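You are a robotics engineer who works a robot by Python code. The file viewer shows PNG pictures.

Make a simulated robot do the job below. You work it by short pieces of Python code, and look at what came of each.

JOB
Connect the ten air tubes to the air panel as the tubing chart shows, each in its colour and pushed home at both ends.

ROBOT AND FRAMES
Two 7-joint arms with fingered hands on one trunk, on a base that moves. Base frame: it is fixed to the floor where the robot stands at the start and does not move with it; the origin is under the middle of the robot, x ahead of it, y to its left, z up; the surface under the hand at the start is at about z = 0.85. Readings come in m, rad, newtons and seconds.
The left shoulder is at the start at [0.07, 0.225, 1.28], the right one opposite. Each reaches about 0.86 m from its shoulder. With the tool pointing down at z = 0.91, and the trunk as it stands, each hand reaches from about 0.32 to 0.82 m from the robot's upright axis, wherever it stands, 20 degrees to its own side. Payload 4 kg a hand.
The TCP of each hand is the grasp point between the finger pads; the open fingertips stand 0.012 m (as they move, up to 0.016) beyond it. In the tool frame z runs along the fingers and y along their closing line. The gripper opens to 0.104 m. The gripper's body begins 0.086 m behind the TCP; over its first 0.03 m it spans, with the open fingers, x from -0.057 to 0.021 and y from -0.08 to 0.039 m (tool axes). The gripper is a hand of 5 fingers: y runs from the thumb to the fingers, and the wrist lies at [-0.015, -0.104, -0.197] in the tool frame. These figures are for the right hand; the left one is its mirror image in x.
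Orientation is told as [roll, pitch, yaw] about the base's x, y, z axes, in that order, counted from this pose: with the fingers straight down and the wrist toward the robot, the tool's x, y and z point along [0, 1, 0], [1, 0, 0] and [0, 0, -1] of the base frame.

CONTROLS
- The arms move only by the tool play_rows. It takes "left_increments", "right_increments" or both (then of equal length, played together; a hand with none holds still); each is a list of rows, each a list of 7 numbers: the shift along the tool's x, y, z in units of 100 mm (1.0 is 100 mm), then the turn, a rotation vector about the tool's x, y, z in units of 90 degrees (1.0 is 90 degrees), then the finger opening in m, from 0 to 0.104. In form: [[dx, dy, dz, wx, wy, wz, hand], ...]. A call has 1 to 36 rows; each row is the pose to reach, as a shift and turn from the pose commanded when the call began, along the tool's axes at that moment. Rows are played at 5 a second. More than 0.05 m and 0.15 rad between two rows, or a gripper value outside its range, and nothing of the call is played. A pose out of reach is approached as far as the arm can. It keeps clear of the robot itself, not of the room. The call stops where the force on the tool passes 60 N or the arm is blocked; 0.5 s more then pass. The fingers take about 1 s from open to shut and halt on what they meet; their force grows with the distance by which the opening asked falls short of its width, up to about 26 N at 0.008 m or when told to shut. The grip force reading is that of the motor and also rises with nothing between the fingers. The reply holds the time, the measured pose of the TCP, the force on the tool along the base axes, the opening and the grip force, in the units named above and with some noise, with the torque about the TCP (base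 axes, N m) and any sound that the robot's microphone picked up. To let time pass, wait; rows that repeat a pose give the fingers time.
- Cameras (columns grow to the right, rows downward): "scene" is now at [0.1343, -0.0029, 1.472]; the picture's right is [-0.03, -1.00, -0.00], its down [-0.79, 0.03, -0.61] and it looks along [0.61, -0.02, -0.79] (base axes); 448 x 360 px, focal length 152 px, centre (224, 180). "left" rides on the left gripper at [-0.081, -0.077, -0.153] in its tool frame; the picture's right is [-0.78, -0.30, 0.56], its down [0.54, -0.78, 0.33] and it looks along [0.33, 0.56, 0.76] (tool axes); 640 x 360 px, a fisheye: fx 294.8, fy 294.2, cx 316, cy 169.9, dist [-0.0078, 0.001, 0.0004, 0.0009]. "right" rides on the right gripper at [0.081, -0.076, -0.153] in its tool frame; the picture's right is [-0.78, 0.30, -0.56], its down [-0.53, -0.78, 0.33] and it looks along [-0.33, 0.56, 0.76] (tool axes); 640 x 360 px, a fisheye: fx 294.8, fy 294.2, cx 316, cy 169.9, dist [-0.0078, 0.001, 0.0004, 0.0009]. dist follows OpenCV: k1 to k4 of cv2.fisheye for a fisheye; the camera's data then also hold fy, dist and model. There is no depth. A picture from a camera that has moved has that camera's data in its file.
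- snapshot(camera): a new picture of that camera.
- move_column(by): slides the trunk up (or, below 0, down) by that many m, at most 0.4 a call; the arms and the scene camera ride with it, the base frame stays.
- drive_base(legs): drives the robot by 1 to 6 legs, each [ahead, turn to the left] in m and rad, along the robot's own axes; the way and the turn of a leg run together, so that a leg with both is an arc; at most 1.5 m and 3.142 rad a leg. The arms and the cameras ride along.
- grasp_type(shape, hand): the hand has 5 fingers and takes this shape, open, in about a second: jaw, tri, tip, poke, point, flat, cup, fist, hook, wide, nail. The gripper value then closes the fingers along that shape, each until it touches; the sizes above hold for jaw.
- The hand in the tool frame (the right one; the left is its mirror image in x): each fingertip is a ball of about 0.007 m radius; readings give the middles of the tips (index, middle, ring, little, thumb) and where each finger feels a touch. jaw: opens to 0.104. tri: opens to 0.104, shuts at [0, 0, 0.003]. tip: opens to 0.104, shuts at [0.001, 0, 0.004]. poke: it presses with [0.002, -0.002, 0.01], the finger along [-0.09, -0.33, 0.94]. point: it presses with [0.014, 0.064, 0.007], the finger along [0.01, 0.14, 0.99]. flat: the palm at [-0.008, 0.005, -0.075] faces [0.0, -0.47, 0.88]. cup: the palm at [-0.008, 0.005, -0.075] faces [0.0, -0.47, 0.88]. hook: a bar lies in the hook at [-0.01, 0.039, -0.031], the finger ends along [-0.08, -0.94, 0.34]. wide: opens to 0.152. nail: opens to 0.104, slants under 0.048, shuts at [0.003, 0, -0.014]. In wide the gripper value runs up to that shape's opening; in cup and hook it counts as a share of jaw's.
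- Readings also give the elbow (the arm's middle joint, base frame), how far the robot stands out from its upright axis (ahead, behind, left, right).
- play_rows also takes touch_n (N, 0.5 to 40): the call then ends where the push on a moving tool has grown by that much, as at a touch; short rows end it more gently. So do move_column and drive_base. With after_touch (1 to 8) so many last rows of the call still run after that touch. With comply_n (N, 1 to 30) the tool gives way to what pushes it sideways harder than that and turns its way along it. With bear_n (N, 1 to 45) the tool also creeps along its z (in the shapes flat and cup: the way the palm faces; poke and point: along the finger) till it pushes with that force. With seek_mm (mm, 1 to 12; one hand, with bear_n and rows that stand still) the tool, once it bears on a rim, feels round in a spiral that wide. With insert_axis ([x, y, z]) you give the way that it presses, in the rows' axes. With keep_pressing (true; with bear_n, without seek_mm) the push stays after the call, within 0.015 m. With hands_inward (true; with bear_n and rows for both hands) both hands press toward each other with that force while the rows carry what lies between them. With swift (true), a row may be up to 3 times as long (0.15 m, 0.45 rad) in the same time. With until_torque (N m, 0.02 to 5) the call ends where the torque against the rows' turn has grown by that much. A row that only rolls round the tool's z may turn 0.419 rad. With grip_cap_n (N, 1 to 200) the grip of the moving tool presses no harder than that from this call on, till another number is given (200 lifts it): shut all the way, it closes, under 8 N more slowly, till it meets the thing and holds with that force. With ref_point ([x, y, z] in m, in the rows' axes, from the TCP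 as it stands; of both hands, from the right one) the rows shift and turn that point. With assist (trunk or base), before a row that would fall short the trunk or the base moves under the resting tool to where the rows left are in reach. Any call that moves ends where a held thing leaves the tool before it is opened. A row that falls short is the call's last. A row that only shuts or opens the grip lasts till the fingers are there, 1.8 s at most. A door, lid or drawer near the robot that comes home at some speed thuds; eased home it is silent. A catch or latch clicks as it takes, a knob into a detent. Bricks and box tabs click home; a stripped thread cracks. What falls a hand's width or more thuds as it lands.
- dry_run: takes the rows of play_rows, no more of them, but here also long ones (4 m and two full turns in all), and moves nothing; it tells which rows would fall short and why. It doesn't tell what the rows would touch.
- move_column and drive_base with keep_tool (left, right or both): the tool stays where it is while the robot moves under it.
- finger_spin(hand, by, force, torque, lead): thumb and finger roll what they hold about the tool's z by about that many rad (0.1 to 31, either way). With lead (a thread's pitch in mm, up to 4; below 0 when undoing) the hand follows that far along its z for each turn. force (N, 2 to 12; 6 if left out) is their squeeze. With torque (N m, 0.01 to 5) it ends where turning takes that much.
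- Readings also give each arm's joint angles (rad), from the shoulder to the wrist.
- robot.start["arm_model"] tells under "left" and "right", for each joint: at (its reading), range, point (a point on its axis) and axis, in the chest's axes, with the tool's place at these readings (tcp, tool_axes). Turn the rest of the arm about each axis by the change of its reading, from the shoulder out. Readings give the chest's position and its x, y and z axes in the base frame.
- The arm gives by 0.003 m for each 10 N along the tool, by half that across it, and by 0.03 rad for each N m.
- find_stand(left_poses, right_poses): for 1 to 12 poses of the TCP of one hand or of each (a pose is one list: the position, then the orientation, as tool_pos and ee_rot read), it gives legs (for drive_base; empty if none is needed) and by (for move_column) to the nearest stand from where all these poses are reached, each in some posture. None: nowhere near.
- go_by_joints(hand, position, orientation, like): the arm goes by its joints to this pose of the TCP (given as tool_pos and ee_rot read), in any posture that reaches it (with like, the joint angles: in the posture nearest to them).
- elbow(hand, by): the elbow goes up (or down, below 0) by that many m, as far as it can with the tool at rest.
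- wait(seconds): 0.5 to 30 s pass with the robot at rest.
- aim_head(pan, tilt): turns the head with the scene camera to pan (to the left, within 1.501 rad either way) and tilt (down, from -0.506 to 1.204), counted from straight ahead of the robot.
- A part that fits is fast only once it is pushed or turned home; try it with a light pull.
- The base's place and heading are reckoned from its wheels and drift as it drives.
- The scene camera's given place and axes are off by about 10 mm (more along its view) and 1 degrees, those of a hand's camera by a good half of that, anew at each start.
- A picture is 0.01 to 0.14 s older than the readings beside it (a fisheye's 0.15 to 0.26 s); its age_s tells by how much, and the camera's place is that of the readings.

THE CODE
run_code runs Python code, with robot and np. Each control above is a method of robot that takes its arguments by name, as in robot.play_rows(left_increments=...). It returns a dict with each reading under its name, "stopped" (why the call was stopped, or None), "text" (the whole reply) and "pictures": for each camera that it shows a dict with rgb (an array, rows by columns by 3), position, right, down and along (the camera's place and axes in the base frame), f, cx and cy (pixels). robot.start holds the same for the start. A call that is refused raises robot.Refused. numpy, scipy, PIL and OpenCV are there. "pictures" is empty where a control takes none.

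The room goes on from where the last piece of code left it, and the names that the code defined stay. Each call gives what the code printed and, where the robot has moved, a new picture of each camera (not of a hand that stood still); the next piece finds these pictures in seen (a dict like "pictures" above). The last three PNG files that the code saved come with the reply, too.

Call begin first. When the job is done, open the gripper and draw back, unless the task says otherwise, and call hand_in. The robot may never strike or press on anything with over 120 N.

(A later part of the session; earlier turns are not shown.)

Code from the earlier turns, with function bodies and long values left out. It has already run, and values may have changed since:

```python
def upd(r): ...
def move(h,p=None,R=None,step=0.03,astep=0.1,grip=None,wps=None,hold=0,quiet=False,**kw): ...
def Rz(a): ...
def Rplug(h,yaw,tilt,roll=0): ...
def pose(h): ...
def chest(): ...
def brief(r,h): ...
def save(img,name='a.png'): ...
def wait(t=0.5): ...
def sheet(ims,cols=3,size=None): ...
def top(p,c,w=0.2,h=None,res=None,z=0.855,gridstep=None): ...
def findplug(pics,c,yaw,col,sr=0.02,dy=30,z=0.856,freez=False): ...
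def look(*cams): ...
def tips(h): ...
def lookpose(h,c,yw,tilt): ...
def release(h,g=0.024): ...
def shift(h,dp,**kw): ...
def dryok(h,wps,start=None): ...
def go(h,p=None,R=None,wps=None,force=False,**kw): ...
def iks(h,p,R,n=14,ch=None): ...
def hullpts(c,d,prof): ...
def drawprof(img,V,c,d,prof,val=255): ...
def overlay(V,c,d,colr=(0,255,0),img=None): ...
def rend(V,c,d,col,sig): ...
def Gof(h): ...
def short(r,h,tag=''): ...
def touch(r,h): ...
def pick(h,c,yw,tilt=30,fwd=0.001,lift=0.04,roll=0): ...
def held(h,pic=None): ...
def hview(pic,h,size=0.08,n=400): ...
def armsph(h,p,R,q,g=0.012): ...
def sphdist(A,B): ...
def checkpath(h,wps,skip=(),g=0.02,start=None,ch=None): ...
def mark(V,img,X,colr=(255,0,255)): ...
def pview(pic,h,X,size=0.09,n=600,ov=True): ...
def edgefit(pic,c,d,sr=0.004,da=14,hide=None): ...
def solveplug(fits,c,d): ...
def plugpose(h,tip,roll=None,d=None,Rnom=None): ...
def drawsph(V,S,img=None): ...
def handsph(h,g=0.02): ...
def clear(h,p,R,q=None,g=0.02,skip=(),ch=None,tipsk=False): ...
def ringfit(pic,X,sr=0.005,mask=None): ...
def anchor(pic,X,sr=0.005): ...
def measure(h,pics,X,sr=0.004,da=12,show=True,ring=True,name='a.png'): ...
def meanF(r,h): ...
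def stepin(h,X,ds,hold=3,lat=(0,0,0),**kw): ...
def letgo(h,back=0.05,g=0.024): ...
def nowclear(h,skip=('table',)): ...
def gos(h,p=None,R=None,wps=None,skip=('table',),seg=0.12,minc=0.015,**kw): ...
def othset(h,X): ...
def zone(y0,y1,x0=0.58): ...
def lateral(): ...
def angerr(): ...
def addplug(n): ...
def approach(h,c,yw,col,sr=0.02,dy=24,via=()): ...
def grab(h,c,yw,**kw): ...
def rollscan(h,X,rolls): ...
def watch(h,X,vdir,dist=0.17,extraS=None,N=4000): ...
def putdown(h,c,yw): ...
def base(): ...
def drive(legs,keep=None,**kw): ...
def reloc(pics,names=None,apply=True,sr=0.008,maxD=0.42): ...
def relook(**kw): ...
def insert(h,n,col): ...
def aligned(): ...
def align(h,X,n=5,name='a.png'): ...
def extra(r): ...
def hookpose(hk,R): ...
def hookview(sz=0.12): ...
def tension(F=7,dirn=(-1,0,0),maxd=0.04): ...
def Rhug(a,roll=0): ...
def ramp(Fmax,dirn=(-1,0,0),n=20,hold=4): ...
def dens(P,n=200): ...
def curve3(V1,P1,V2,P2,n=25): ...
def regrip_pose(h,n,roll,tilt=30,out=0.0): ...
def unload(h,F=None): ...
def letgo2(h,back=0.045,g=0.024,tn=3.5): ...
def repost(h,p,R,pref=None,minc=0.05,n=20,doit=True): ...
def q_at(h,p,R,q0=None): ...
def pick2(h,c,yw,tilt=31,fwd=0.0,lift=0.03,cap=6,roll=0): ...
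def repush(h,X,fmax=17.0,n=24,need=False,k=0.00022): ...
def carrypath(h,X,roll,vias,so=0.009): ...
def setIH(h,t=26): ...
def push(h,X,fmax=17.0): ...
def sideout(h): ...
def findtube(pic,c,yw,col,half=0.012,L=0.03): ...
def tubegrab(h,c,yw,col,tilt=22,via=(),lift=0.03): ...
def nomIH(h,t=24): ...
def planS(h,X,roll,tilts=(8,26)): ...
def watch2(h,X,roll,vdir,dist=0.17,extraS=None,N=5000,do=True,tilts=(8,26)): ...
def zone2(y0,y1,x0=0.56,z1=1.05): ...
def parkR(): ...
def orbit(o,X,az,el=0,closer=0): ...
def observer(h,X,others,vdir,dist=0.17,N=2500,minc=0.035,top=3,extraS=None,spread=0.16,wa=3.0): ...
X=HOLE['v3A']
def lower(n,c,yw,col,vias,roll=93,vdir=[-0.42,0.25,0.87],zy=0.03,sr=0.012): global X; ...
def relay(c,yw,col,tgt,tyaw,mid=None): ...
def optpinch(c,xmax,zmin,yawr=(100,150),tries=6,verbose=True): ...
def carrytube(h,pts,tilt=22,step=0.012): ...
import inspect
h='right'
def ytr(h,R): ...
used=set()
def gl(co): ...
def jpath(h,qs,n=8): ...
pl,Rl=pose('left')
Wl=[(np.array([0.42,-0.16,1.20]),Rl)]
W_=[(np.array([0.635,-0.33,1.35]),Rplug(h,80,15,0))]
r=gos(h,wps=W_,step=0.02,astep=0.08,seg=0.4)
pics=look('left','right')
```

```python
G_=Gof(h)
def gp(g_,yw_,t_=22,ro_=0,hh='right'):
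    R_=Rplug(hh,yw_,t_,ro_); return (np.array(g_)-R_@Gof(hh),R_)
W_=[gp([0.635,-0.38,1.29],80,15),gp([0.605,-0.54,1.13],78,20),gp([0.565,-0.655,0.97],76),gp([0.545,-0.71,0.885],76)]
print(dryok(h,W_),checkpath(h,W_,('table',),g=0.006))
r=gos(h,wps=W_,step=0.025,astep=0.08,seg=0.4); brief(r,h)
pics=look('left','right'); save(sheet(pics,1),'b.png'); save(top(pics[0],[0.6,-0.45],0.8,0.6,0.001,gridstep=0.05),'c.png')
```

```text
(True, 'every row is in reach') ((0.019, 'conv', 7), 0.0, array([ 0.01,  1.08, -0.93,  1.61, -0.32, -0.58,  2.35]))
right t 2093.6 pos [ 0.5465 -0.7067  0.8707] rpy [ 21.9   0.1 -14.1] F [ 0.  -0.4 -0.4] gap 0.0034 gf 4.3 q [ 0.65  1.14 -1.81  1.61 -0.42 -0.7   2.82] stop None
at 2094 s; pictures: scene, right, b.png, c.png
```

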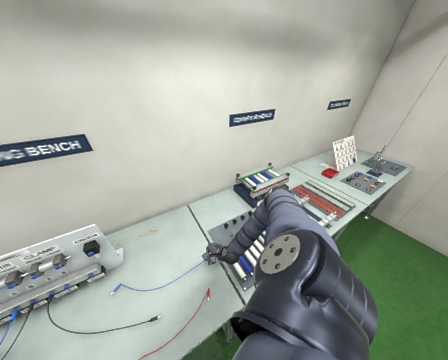

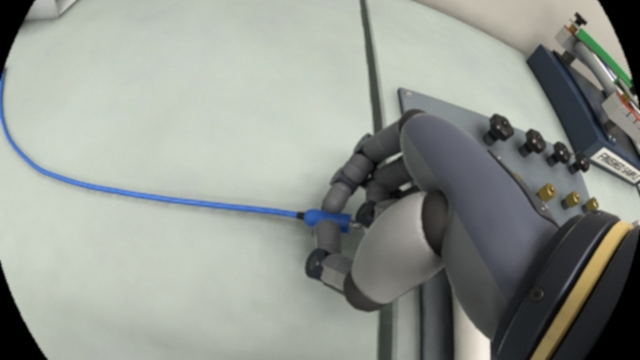

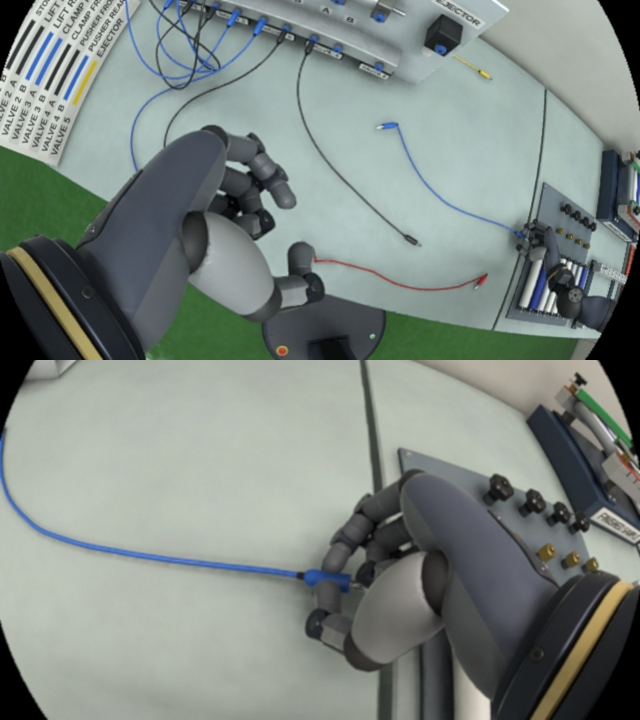

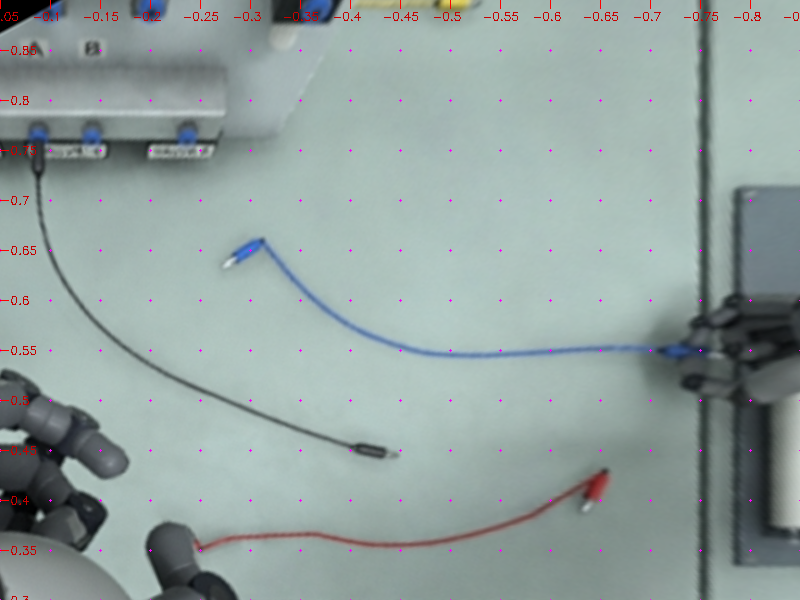

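```python
W_=[gp([0.535,-0.72,0.93],78),gp([0.52,-0.78,0.94],80),gp([0.53,-0.70,0.90],80)]
print(dryok(h,W_),checkpath(h,W_,('table',),g=0.006))
if dryok(h,W_)[0]:
    r=gos(h,wps=W_,step=0.012,astep=0.08,seg=0.4); brief(r,h)
pics=look('left','right'); save(sheet(pics,1),'b.png'); save(top(pics[0],[0.6,-0.45],0.8,0.6,0.001,gridstep=0.05),'c.png')
```

```text
(True, 'every row is in reach') ((0.026, 'conv', 10), 0.0, array([ 0.12,  1.16, -1.11,  1.7 , -0.37, -0.61,  2.44]))
right t 2098.9 pos [ 0.5292 -0.6981  0.8864] rpy [21.5  0.1 -9.7] F [-0.2 -0.2 -0.5] gap 0.0034 gf 4.0 q [ 0.65  1.19 -1.8   1.7  -0.44 -0.7   2.75] stop None
at 2099 s; pictures: scene, right, b.png, c.png
```

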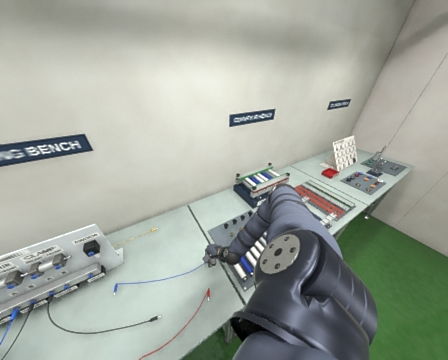

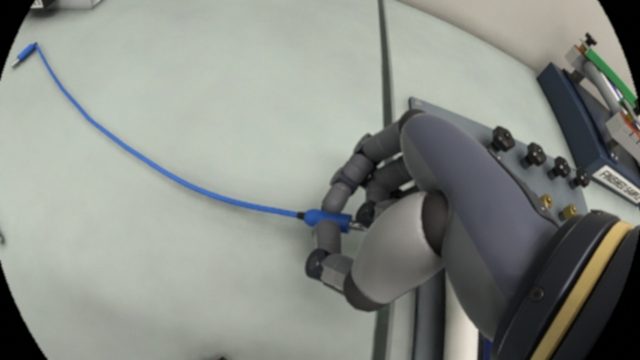

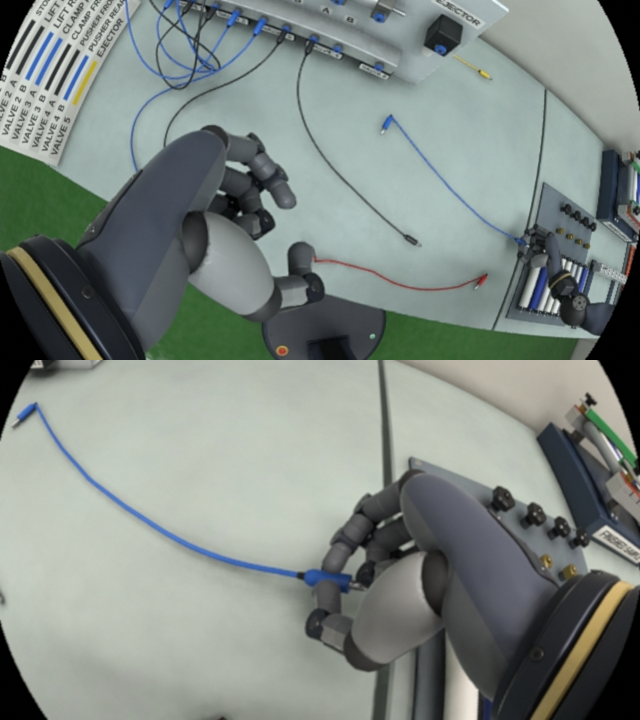

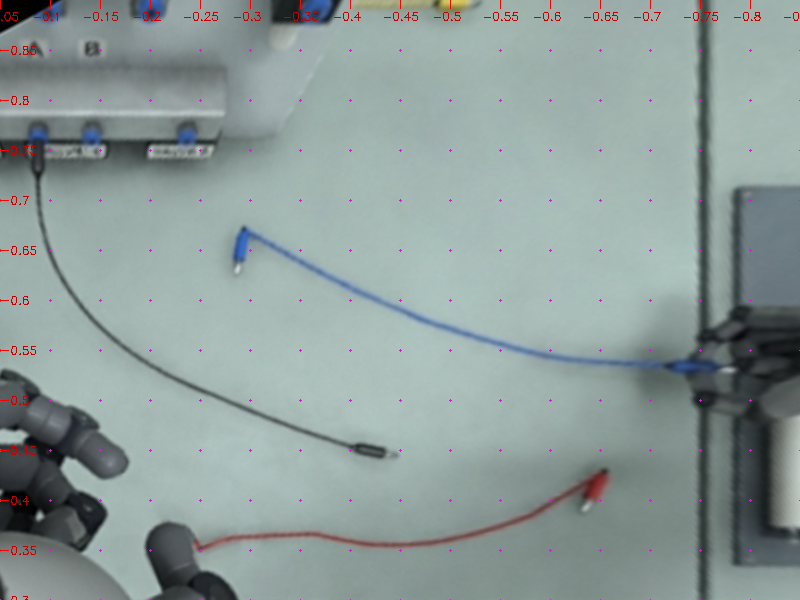

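```python
W_=[gp([0.52,-0.59,0.875],88),gp([0.52,-0.69,0.87],84)]
print(dryok(h,W_),checkpath(h,W_,('table',),g=0.006))
if dryok(h,W_)[0]:
    r=gos(h,wps=W_,step=0.01,astep=0.06,seg=0.4); brief(r,h)
pics=look('left','right'); save(sheet(pics,1),'b.png'); save(top(pics[0],[0.6,-0.45],0.8,0.6,0.001,gridstep=0.05),'c.png')
```

```text
(True, 'every row is in reach') ((0.027, 'conv', 7), 0.0, array([ 0.03,  1.07, -1.02,  1.59, -0.44, -0.52,  2.38]))
right t 2105.0 pos [ 0.5195 -0.688   0.858 ] rpy [22.1 -0.2 -5.6] F [-0.6 -0.6 -0.3] gap 0.003 gf 2.7 q [ 0.54  1.12 -1.71  1.59 -0.56 -0.64  2.79] stop None
at 2105 s; pictures: scene, right, b.png, c.png
```

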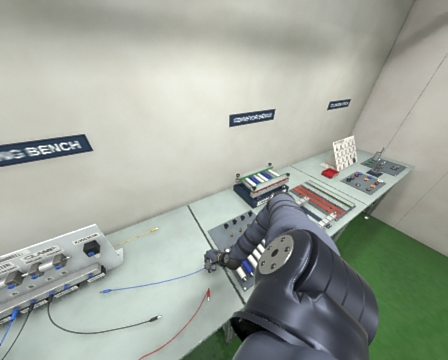

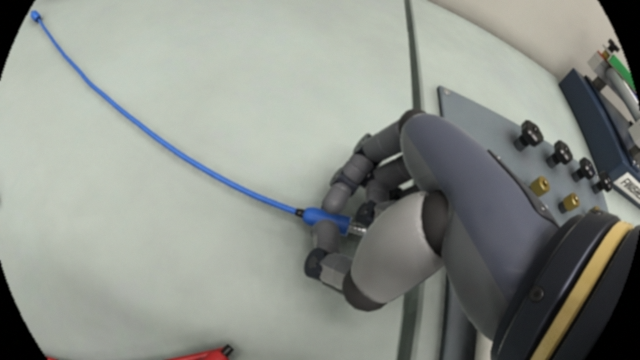

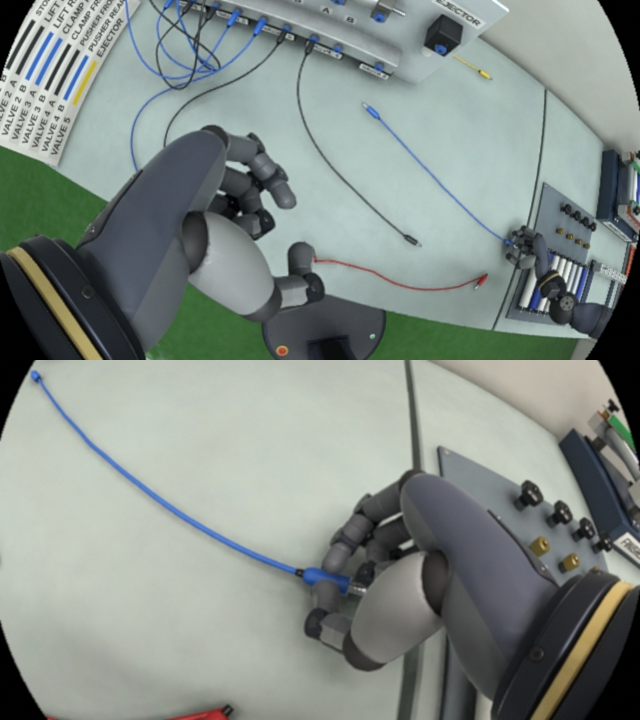

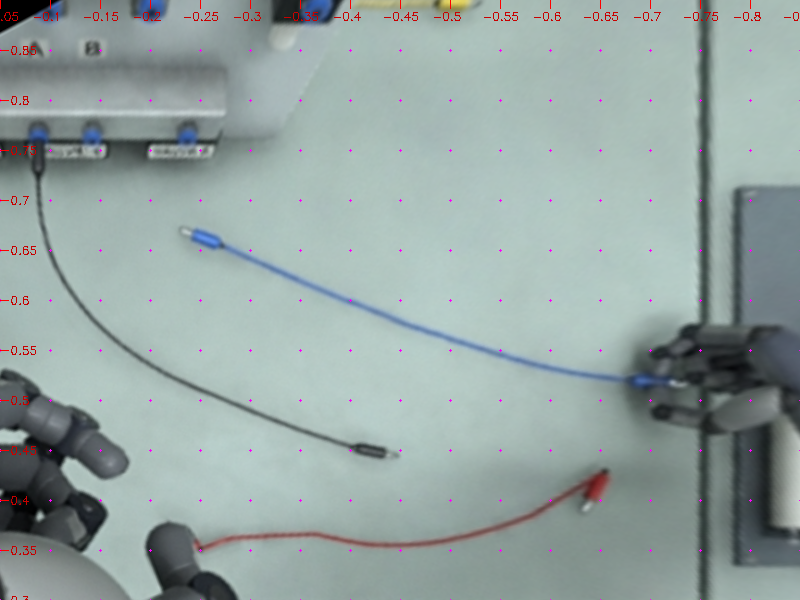

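```python
for c_ in [(0.661,-0.256),(0.64,-0.256),(0.661,-0.29)]:
    c_=np.array([*c_,0.856]); Rg=Rplug(h,67,32,0); pg=c_-Rg@Gof(h); lp=lookpose(h,c_,67,30)
    print(c_,clear(h,pg,Rg,g=0.024,skip=('table',)),clear(h,pg+[0,0,0.03],Rg,g=0.024,skip=('table',)),clear(h,*lp,g=0.024,skip=('table',)),clear(h,lp[0]+[0,0,0.03],lp[1],g=0.024,skip=('table',)))
```

```text
[ 0.661 -0.256  0.856] (0.037, 'man', 3) (0.032, 'man', 2) (0.072, 'man', 2) (0.072, 'man', 2)
[ 0.64  -0.256  0.856] (0.054, 'man', 3) (0.051, 'man', 2) (0.087, 'man', 2) (0.087, 'man', 2)
[ 0.661 -0.29   0.856] (0.058, 'panel', 3) (0.056, 'man', 2) (0.076, 'panel', 2) (0.076, 'panel', 2)
at 2105 s; pictures: none, as the robot has not moved
```

```python
release(h); shift(h,[0,0,0.06],step=0.012,quiet=True)
W_=[gp([0.55,-0.60,1.05],90,22),gp([0.55,-0.50,1.22],95,22)]; print(dryok(h,W_),checkpath(h,W_))
r=gos(h,wps=W_,seg=0.4); brief(r,h)
def goto(x,y,hd,back=False):
    b=base(); dx,dy=x-b[0],y-b[1]; L=np.hypot(dx,dy); a=np.arctan2(dy,dx)+(np.pi if back else 0); wr=lambda t:(t+np.pi)%(2*np.pi)-np.pi
    return drive([[0,wr(a-np.radians(b[2]))],[-L if back else L,0],[0,wr(np.radians(hd)-a)]])
print('goto' in used)
r=goto(0.016,-0.08,13.5); r=upd(robot.move_column(by=1.385-chest()[0][2])); upd(robot.aim_head(pan=-0.3,tilt=0.75))
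brief(r,'left'); brief(r,'right'); print(base())
```

```text
(True, 'every row is in reach') ((0.086, 'conv', 10), 0.0, array([ 0.88,  1.12, -0.99,  2.26,  0.71, -1.28,  1.59]))
right t 2112.0 pos [ 0.5506 -0.4966  1.2043] rpy [21.9  0.2  5. ] F [ 0.4 -1.   0.2] gap 0.0242 gf 0.1 q [ 1.34  1.18 -1.51  2.26  0.74 -1.14  1.75] stop None 
False
base [ 0.0199 -0.0741 13.3232  1.4378] None 
left t 2122.2 pos [0.5058 0.1906 1.1479] rpy [-35.   30.1  23.5] F [-1.1 -0.6 -1.4] gap 0.0243 gf 0.0 q [ 1.16  0.92 -1.18  1.78  1.44 -1.16  1.31] stop None 
right t 2122.2 pos [ 0.5598 -0.1668  1.1521] rpy [22.1  0.1 -7.9] F [0.1 0.1 0.7] gap 0.0242 gf 0.1 q [ 1.33  1.18 -1.5   2.26  0.74 -1.14  1.75] stop None 
[ 0.0213 -0.0748 13.3617  1.3861]
at 2124 s; pictures: scene, right, left
```

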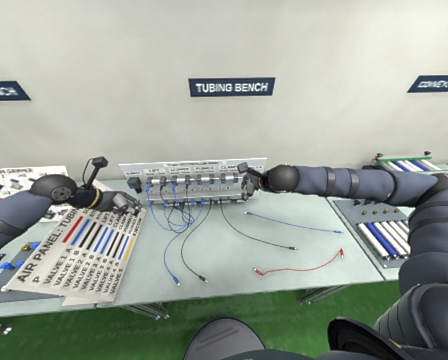

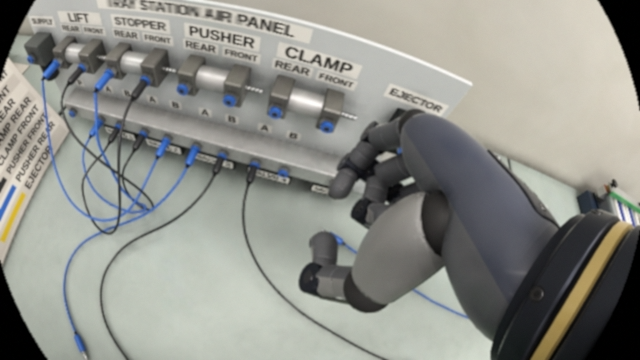

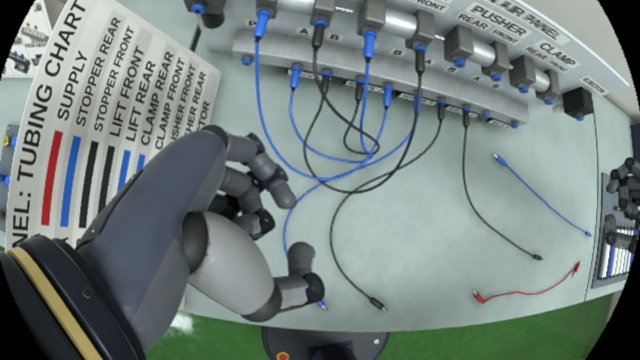

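```python
relook(sr=0.015); relook(sr=0.004)
print(nowclear('left'),nowclear('right'))
lower('v4B',(0.661,-0.256),67,'blue',[([0.645,-0.225,0.92],45,35),([0.635,-0.185,0.94],5,90)],zy=-0.02,sr=0.02)
```

```text
reloc: too few 0
reloc: too few 0
(0.155, 'p_liftR', 3) (0.147, 'cyl', 2)
plug blue [ 0.6647 -0.2523  0.856 ] 68.5 ncc 0.982
right t 2128.5 pos [ 0.6456 -0.2917  0.8902] rpy [ 29.9  -0.1 -22.8] F [ 0.4 -0.1  0.6] gap 0.0242 gf 0.0 q [ 0.76  1.04 -1.52  1.48 -0.   -0.48  2.34] stop None 
every row is in reach ((0.033, 'c_v4B', 1), 0.0, array([ 0.44,  0.63, -0.72,  1.13,  1.79, -0.57,  1.92]))
down G [ 0.6645 -0.2529  0.8584] F [-0.2  0.9  1.5] gap 0.0246 gf 0.1 touch  [[-0.0032, 0.0238, -0.0077], [-0.0019, -0.0215, -0.0073]] STOP stopped in row 6 (right hand): the force on the tool changed by as muc
shut G [ 0.6646 -0.2529  0.8579] F [-0.1 -0.5  2.7] gap 0.0064 gf 4.7 touch  [[0.0028, 0.0049, -0.0132], [0.002, -0.0096, -0.0124]] 
8mm G [ 0.6648 -0.2522  0.8646] F [0.7 0.2 0.7] gap 0.0055 gf 3.1 touch  [[0.0027, 0.0033, -0.0129], [0.0026, -0.0075, -0.0149]] 
lift G [ 0.6656 -0.2524  0.8877] F [ 0.2  0.3 -0.3] gap 0.0055 gf 2.9 touch  [[0.003, 0.004, -0.0133], [0.0034, -0.0068, -0.0137]] 
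 G [ 0.605  -0.1908  0.9377] F [0.  0.2 0.2] gap 0.0054 gf 3.0 touch  [[0.0025, 0.0042, -0.013], [0.0017, -0.0072, -0.0133]] 
 G [ 0.6756 -0.1474  0.9293] F [-0.2  1.  -0.2] gap 0.0053 gf 2.7 touch  [[0.0023, 0.0034, -0.011], [0.0038, -0.0068, -0.0099]] 
obs 1.48 [ 0.5473 -0.1425  0.9376] [-0.47  0.24  0.85] 0.214 [ 0.87 -0.12 -1.31  1.05  0.78 -1.25  2.29] 0.027
obs 1.77 [ 0.5588 -0.1507  0.9958] [-0.45  0.25  0.86] 0.279 [ 0.79 -0.06 -1.19  1.32  0.57 -1.26  2.49] 0.04
obs 1.79 [ 0.529  -0.1507  0.9404] [-0.48  0.36  0.8 ] 0.205 [ 0.87 -0.13 -1.29  1.03  0.96 -1.31  2.5 ] 0.03
ring [(0.91, array([0.6, 0.6, 1.8])), (0.58, array([ 1.9,  5.1, -0.3]))]
fits [(0.45, (0.9, -2.6, 2.1)), (0.38, (-1.6, -5.5, -2.7))]
tip-hole mm: along -11.3  y -6.2 z 1.3 | plug yaw -4.8 pitch 4.1 | err 0.45 IH (array([ 0.0046, -0.0011, -0.0161]), array([ 0.9145, -0.0741,  0.3979]))
at 2153 s; pictures: scene, right, left, a.png
```

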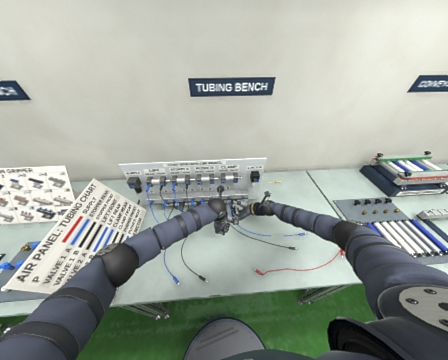

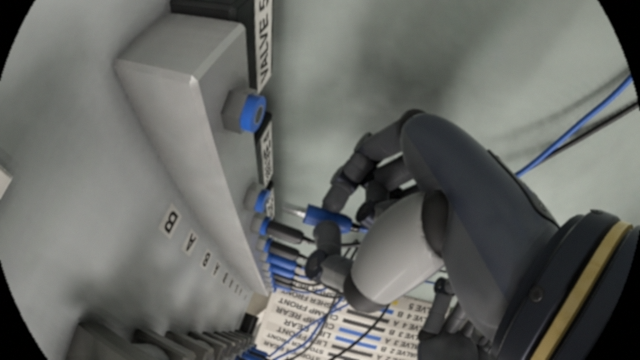

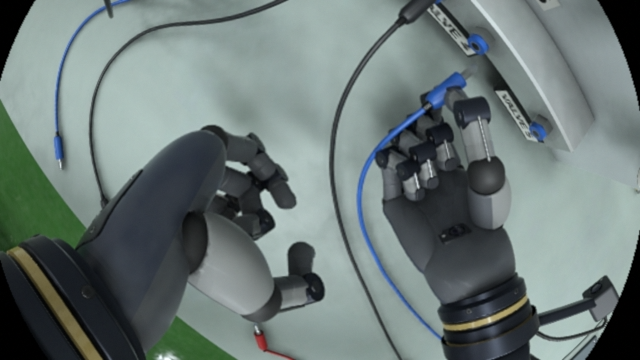

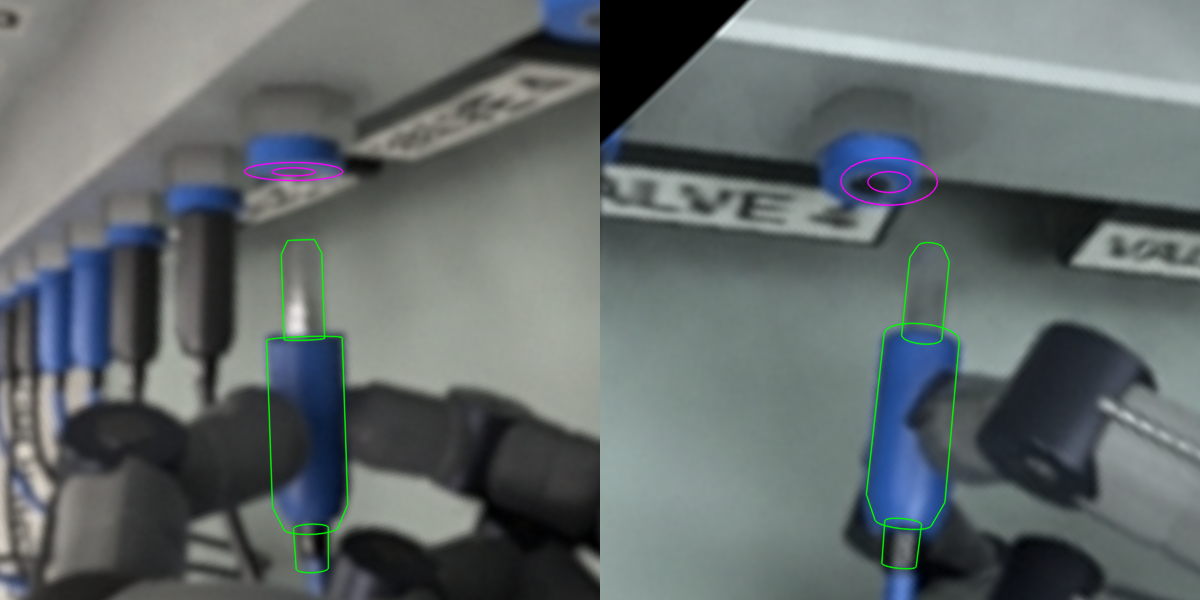

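```python
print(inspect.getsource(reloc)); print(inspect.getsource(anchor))
relook(sr=0.012); relook(sr=0.004)
measure(h,look(h,'left'),X,sr=0.005,da=15)
```

```text
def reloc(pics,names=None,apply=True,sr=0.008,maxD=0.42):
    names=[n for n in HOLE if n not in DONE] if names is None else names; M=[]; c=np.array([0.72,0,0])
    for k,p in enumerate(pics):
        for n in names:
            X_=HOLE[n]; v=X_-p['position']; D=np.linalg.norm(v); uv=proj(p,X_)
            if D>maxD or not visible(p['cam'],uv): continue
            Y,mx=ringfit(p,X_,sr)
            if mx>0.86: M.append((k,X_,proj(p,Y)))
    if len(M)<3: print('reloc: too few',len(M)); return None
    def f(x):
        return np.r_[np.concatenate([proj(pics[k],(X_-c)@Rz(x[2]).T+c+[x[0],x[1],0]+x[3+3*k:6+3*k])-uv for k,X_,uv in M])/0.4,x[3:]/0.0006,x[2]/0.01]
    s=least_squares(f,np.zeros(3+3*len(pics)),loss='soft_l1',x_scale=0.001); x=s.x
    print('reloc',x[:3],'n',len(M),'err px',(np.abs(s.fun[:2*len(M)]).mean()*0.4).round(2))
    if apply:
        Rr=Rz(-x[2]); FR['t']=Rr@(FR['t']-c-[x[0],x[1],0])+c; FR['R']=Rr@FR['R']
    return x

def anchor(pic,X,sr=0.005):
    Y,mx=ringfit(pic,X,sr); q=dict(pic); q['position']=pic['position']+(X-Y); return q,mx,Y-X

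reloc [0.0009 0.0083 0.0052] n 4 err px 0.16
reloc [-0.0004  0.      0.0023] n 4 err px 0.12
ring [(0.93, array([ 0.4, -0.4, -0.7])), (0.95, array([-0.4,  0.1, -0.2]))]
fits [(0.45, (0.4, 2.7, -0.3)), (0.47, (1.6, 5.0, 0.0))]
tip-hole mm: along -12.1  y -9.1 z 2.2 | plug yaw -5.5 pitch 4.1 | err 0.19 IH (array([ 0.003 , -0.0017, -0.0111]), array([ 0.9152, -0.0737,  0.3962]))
at 2157 s; pictures: scene, a.png
```

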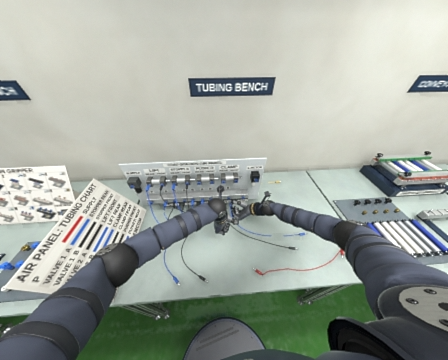

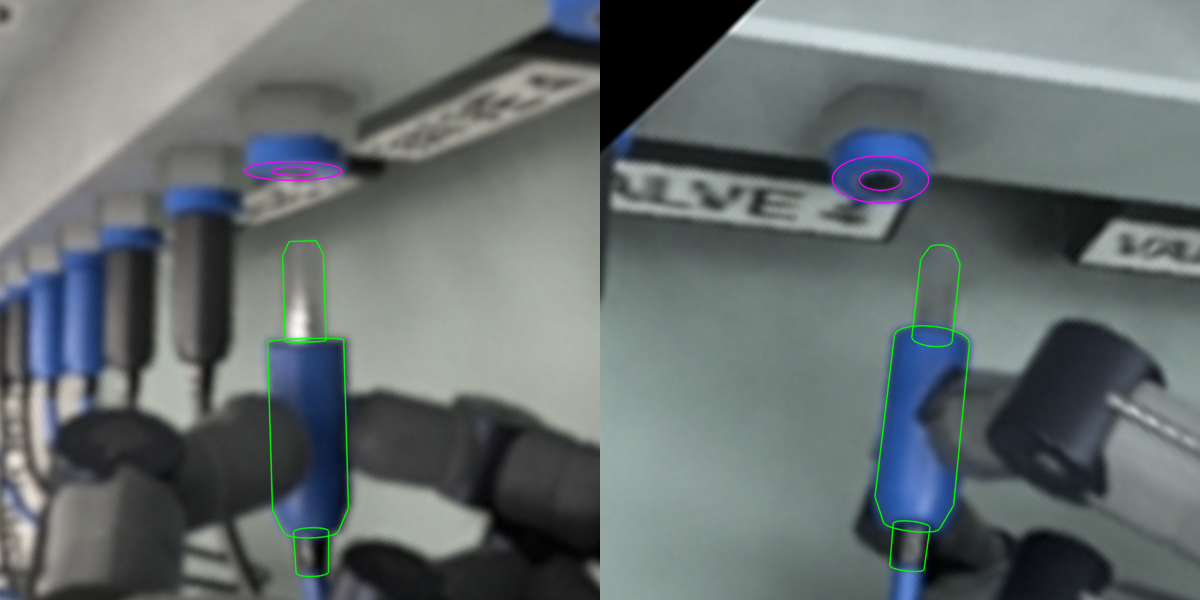

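```python
print(insert(h,'v4B','blue') and sideout(h))
```

```text
ring [(0.86, array([-0.8, -0.4, -1. ])), (0.96, array([-0.4,  0.1, -0.2]))]
fits [(0.49, (0.0, -0.0, -0.9)), (0.37, (1.0, 0.8, 0.0))]
tip-hole mm: along -5.6  y -0.5 z 0.3 | plug yaw -0.1 pitch -0.8 | err 0.45 IH (array([ 0.003 , -0.0016, -0.0102]), array([ 0.9186, -0.0585,  0.3909]))
-1.1:0.2 1.7:-0.1 2.1:0.0 3.2:0.7 4.4:2.0 in  [[0.0032, 0.0043, -0.0103], [0.0035, -0.0078, -0.01]]
0.6:1.8(1.8) 2.2:3.7(1.0) 4.1:2.9(0.7) 4.9:3.5(1.0) 6.7:5.2(1.3) 6.9:6.3(0.3) 7.8:8.0(0.2) 8.4:9.1(1.4) 9.6:9.3(0.6) 8.8:9.9(0.3) 9.2:11.1(0.7) 13.0:9.0(0.8)[heard: snap] 13.2:9.3(1.1) 13.3:10.6(1.1) 14.3:14.3(1.8) 14.7:15.9(0.6) 14.6:18.1(0.7) F [-18.1  -0.    0.6] gf 26.4 None  [[0.0023, 0.0044, -0.0081], [0.0017, -0.0061, -0.0098]]
HOME v4B
[-1.3953  2.3217 -3.97  ]
letgo G [ 0.6816 -0.1947  0.9298] F [-0.3  0.9  0.4] gap 0.0249 gf 0.0 touch None 
 G [ 0.6422 -0.2356  0.9598] F [ 0.2 -0.7 -1.2] gap 0.0249 gf 0.0 touch None 
True
at 2197 s; pictures: scene, right, a.png, b.png
```

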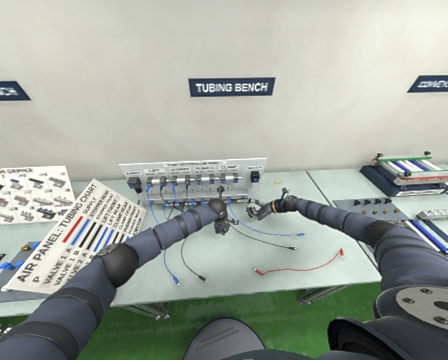

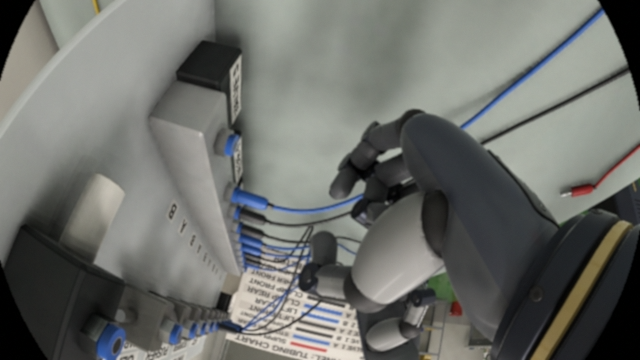

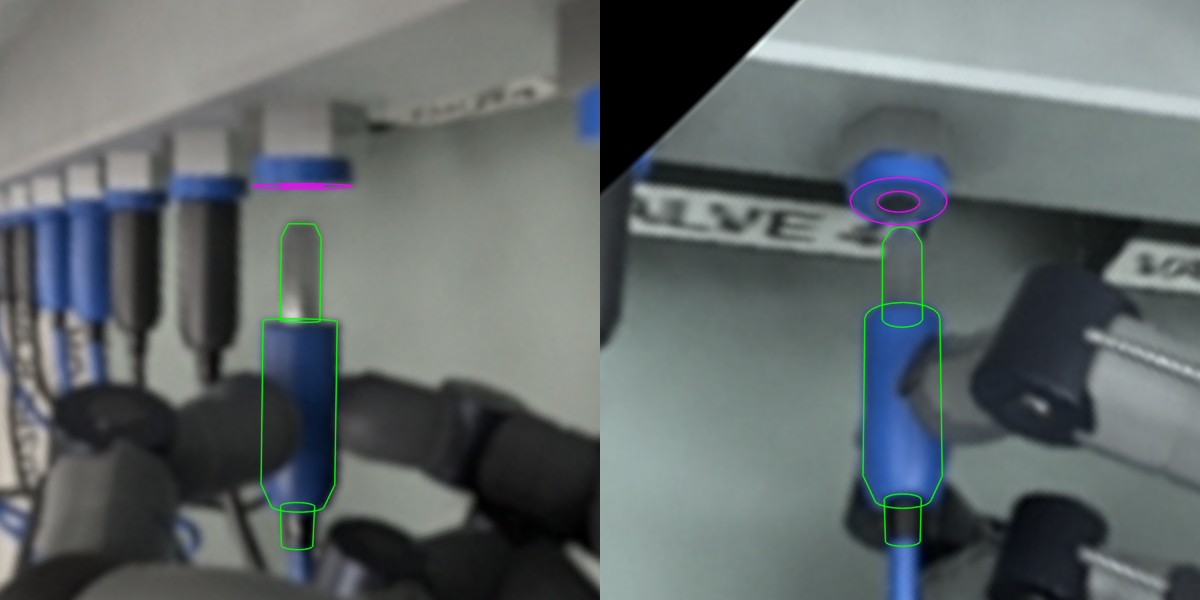

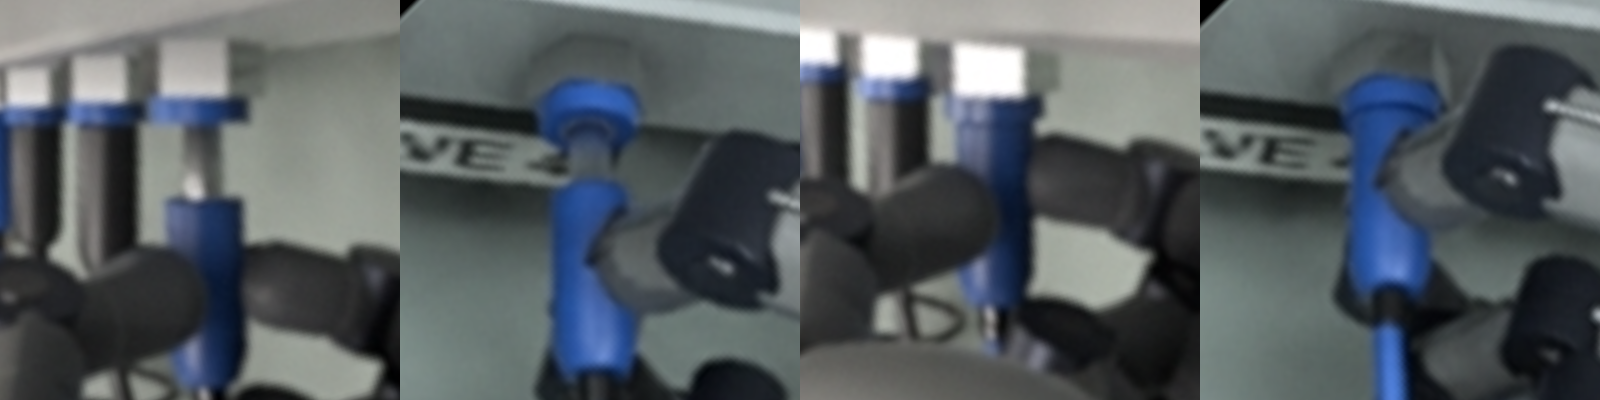

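```python
pl,Rl=pose('left'); r=gos('left',wps=[(pl+[-0.02,0.0,0.06],Rl),(np.array([0.50,0.0,1.20]),Rplug('left',-55,30,25))],seg=0.3,touch_n=4); brief(r,'left')
pr,Rr_=pose('right'); r=gos('right',wps=[(pr+[-0.02,-0.05,0.06],Rr_),gp([0.55,-0.36,1.20],80,22,10)],seg=0.3); brief(r,'right')
def chof(x,y,hd,z): return (np.array([x,y,z]),Rz(np.radians(hd)))
print(chest())
path=[gp([0.897,-0.507,0.90],90),gp([0.897,-0.507,0.856],90),gp([0.90,-0.56,0.95],90),gp([0.905,-0.64,1.12],90,20),gp([0.90,-0.60,1.36],90,15)]
for b_ in [(0.184,-0.44,26,1.444),(0.184,-0.44,40,1.444),(0.184,-0.44,26,1.35),(0.184,-0.40,15,1.40),(0.184,-0.30,15,1.40),(0.184,-0.44,40,1.35)]:
    ch_=chof(*b_); print(b_)
    Q_=[q_ for q_ in iks(h,*path[0],n=12,ch=ch_) if q_[5]<0]
    for q_ in Q_[:1]:
        for w_ in path:
            c_=checkpath(h,[w_],('table',),start=(*(path[0] if w_ is path[0] else prev_),q_),ch=ch_); prev_=w_; q_=c_[2]; print('   ',c_)
```

```text
left t 2211.3 pos [ 0.4985 -0.0006  1.1996] rpy [-30.   24.9  35. ] F [-0.1 -0.1 -0.2] gap 0.0243 gf 0.1 q [ 1.37  0.48 -1.32  1.98  1.1  -1.44  2.1 ] stop None 
right t 2218.5 pos [ 0.5489 -0.3558  1.187 ] rpy [22.   9.9 -9.9] F [0.3 1.  0.2] gap 0.0249 gf 0.0 q [ 0.9   1.67 -0.96  2.09  1.41 -0.92  1.06] stop None 
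(array([ 0.0203, -0.0775,  1.3881]), array([[ 0.9746, -0.2238,  0.0001],
       [ 0.2238,  0.9746, -0.0001],
       [-0.0001,  0.0002,  1.    ]]))
(0.184, -0.44, 26, 1.444)
    ((0.083, 'wall', 3), 0.0, array([ 0.42,  0.59, -0.57,  0.95,  0.73, -0.44,  0.66]))
    ((0.083, 'wall', 3), 0.0, array([ 0.5 ,  0.51, -0.67,  0.67,  0.99, -0.28,  0.41]))
    ((0.08, 'wall', 3), 0.0, array([ 0.36,  0.79, -0.55,  1.14,  0.85, -0.51,  0.67]))
    ((0.075, 'wall', 3), 0.0, array([ 0.3 ,  1.2 , -0.42,  1.51,  1.11, -0.74,  0.72]))
    ((0.076, 'wall', 3), 0.0, array([ 0.96,  1.2 , -0.49,  1.66,  1.12, -1.44,  0.78]))
(0.184, -0.44, 40, 1.444)
    ((0.083, 'wall', 3), 0.0, array([ 0.13,  0.92, -0.57,  1.14,  0.6 , -0.3 ,  1.17]))
    ((0.083, 'wall', 3), 0.0, array([ 0.22,  0.83, -0.69,  0.92,  0.69, -0.18,  1.07]))
    ((0.08, 'wall', 3), 0.0, array([-0.01,  1.12, -0.52,  1.29,  0.75, -0.28,  1.18]))
    ((0.075, 'wall', 3), 0.0, array([-0.07,  1.82, -0.78,  1.61,  0.62, -0.04,  1.88]))
    ((0.076, 'wall', 3), 0.0493, array([-0.18,  2.52, -0.77,  1.79,  0.45,  0.29,  2.58]))
(0.184, -0.44, 26, 1.35)
    ((0.083, 'wall', 3), 0.0, array([ 0.56,  0.89, -0.9 ,  1.31,  0.69, -0.56,  1.12]))
    ((0.083, 'wall', 3), 0.0, array([ 0.53,  0.8 , -0.9 ,  1.16,  0.68, -0.47,  1.06]))
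    ((0.08, 'wall', 3), 0.0, array([ 0.52,  1.06, -0.82,  1.43,  0.87, -0.59,  1.01]))
    ((0.075, 'wall', 3), 0.0, array([ 0.62,  1.4 , -0.68,  1.61,  1.27, -0.82,  0.79]))
    ((0.076, 'wall', 3), 0.0, array([ 1.37,  1.15, -0.68,  1.53,  1.17, -1.62,  0.74]))
(0.184, -0.4, 15, 1.4)
    ((0.083, 'wall', 3), 0.0, array([ 0.61,  0.53, -0.75,  0.94,  0.84, -0.53,  0.56]))
    ((0.083, 'wall', 3), 0.0, array([ 0.64,  0.44, -0.77,  0.7 ,  1.02, -0.4 ,  0.33]))
    ((0.08, 'wall', 3), 0.0, array([ 0.59,  0.7 , -0.7 ,  1.1 ,  0.95, -0.62,  0.52]))
    ((0.075, 'wall', 3), 0.0, array([ 0.7 ,  0.99, -0.59,  1.39,  1.13, -0.94,  0.52]))
    ((0.076, 'wall', 3), 0.0, array([ 1.32,  0.94, -0.73,  1.44,  1.12, -1.49,  0.65]))
(0.184, -0.3, 15, 1.4)
    ((0.083, 'wall', 3), 0.0, array([ 0.76,  0.77, -1.2 ,  0.88,  1.52, -0.32,  0.26]))
    ((0.083, 'wall', 3), 0.0, array([ 0.68,  0.6 , -0.96,  0.62,  1.7 , -0.36, -0.17]))
    ((0.08, 'wall', 3), 0.0, array([ 0.67,  0.89, -0.92,  0.99,  1.48, -0.49,  0.17]))
    ((0.075, 'wall', 3), 0.0, array([ 0.75,  1.16, -0.73,  1.21,  1.48, -0.83,  0.22]))
    ((0.076, 'wall', 3), 0.0, array([ 1.32,  1.1 , -0.73,  1.32,  1.26, -1.43,  0.43]))
(0.184, -0.44, 40, 1.35)
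    ((0.083, 'wall', 3), 0.0, array([ 0.14,  1.21, -0.67,  1.47,  0.56, -0.43,  1.49]))
    ((0.083, 'wall', 3), 0.0, array([ 0.14,  1.09, -0.67,  1.33,  0.52, -0.37,  1.43]))
    ((0.08, 'wall', 3), 0.0, array([-0.03,  1.44, -0.59,  1.56,  0.69, -0.32,  1.53]))
    ((0.075, 'wall', 3), 0.0, array([-0.19,  2.17, -0.79,  1.71,  1.09,  0.14,  1.68]))
    ((0.076, 'wall', 3), 0.0787, array([-0.04,  2.52, -0.73,  1.68,  0.04,  0.51,  2.95]))
at 2218 s; pictures: scene, right, left
```

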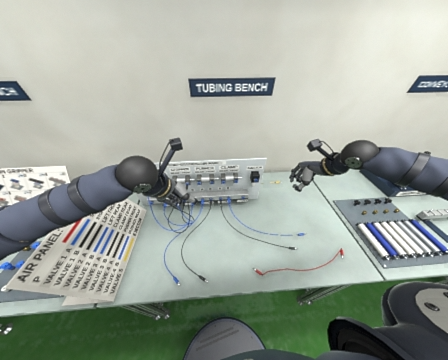

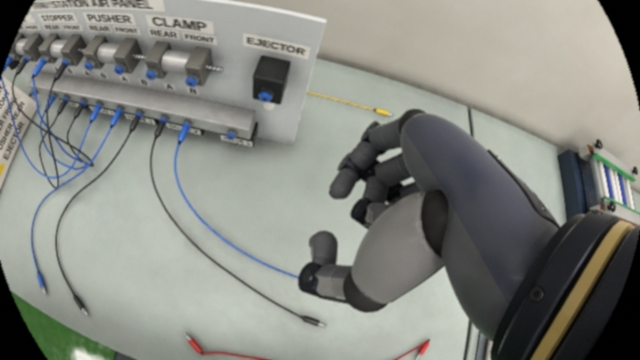

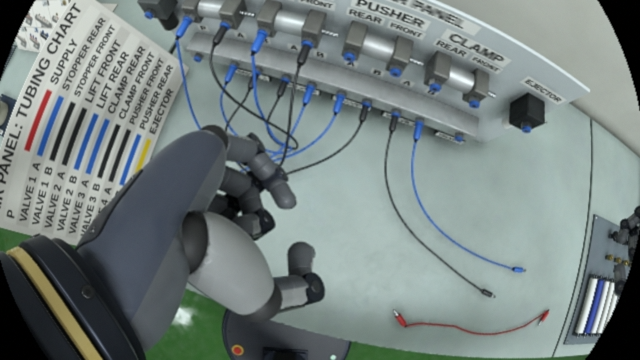

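```python
pl,Rl=pose('left'); r=gos('left',pl+[-0.03,0,0.10],Rl); 
r=goto(0.18,-0.42,20); r=upd(robot.move_column(by=1.35-chest()[0][2])); upd(robot.aim_head(pan=-0.5,tilt=0.7))
brief(r,'left'); brief(r,'right'); print(base(),nowclear('left'),nowclear('right'))
relook(sr=0.02); relook(sr=0.004)
c_=np.array([0.897,-0.507,0.856]); R_=Rplug(h,90,22); W_=[(c_-R_@Gof(h)+[0,-0.035,0.05],R_)]; print(dryok(h,W_),checkpath(h,W_,('table',)))
```

```text
base [ 0.1855 -0.4154 19.0911  1.3855] None 
left t 2230.6 pos [ 0.6266 -0.2907  1.265 ] rpy [-30.   25.   41.2] F [-0.3 -0.2  0.9] gap 0.0243 gf 0.1 q [ 1.53  0.48 -1.18  2.03  1.32 -1.62  2.16] stop None 
right t 2230.6 pos [ 0.7452 -0.6381  1.1513] rpy [22.1 10.  -3.8] F [-1.  -0.4 -0.4] gap 0.0249 gf 0.0 q [ 0.93  1.67 -1.    2.09  1.41 -0.92  1.06] stop None 
[ 0.1875 -0.417  19.0832  1.3512] (0.135, 'panel', 2) (0.225, 'wall', 4)
reloc: too few 0
reloc: too few 0
(True, 'every row is in reach') ((0.083, 'wall', 3), 0.0, array([ 0.69,  0.86, -1.04,  1.24,  0.88, -0.51,  0.93]))
at 2233 s; pictures: scene, right, left
```

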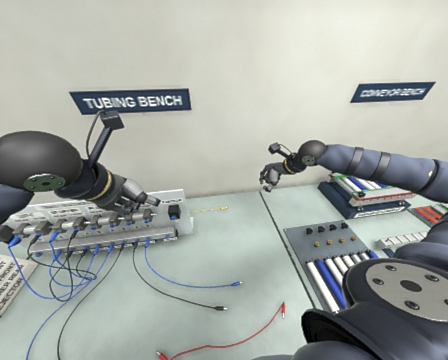

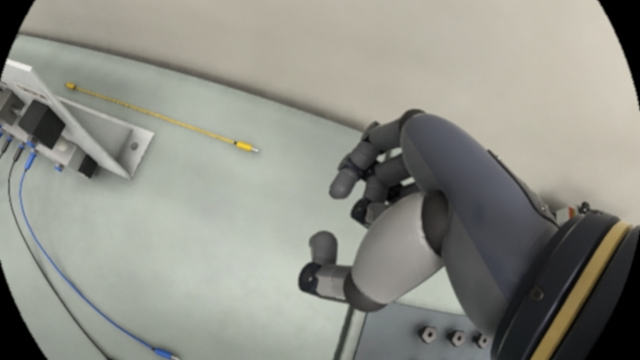

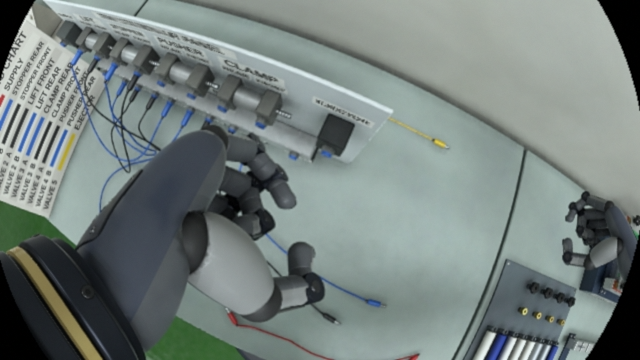

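```python
r=gos(h,wps=[gp([0.87,-0.57,1.0],90)]+W_,seg=0.25); brief(r,h)
a=look(h); c_,yw_,s_,ims=findplug(a,c_,-90,'yellow',sr=0.025); save(np.hstack([top(a,c_,0.2,0.2,0.0005,gridstep=0.02),ims[0]]))
```

```text
right t 2235.8 pos [ 0.8964 -0.5402  0.8921] rpy [22.3  0.1  0.1] F [-0.1 -0.5 -0.6] gap 0.0248 gf 0.2 q [ 0.74  0.89 -1.13  1.24  0.9  -0.48  0.97] stop None 
plug yellow [ 0.9063 -0.5082  0.856 ] -90.7 ncc 0.991
at 2236 s; pictures: scene, right, a.png
```

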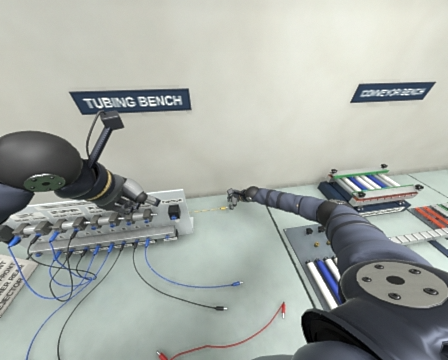

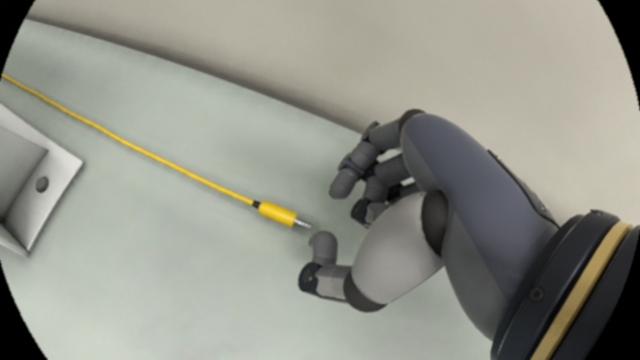

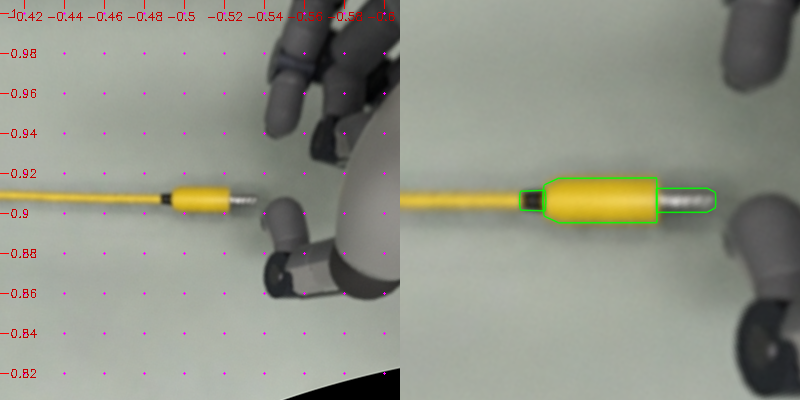

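```python
if pick2(h,c_,yw_+180,tilt=22,cap=5,lift=0.04):
    W_=[gp([0.912,-0.60,0.95],90),gp([0.915,-0.68,1.16],90,20)]; print(dryok(h,W_),checkpath(h,W_,('table',),g=0.006))
    r=gos(h,wps=W_,step=0.02,seg=0.4); brief(r,h)
pics=look('left','right'); save(sheet(pics,1),'b.png')
```

```text
down G [ 0.906  -0.5089  0.8582] F [ 0.1 -0.3  1.6] gap 0.0247 gf 0.1 touch  [-, [-0.0023, -0.0227, -0.007]] STOP stopped in row 5 (right hand): the force on the tool changed by as muc
shut G [ 0.9057 -0.5084  0.8577] F [-0.1 -1.   3.1] gap 0.0062 gf 4.7 touch  [[0.0025, 0.0066, -0.0119], [0.0023, -0.0071, -0.0141]] 
8mm G [ 0.9059 -0.5094  0.8628] F [-0.3  0.2 -1.3] gap 0.0072 gf 2.9 touch  [[0.003, 0.0043, -0.0139], [0.0023, -0.0067, -0.014]] 
lift G [ 0.9042 -0.505   0.899 ] F [ 0.2 -0.1 -0.2] gap 0.0073 gf 2.7 touch  [[0.0034, 0.0044, -0.0135], [0.0017, -0.0075, -0.0134]] 
(True, 'every row is in reach') ((0.066, 'wall', 4), 0.0, array([ 0.95,  1.27, -0.83,  1.44,  1.38, -0.96,  0.54]))
right t 2249.2 pos [ 0.9177 -0.6774  1.1468] rpy [20.3  0.3 -0.1] F [ 0.   0.6 -0.3] gap 0.0055 gf 2.6 q [ 1.04  1.29 -0.96  1.43  1.42 -0.93  0.54] stop None
at 2250 s; pictures: scene, right, b.png
```

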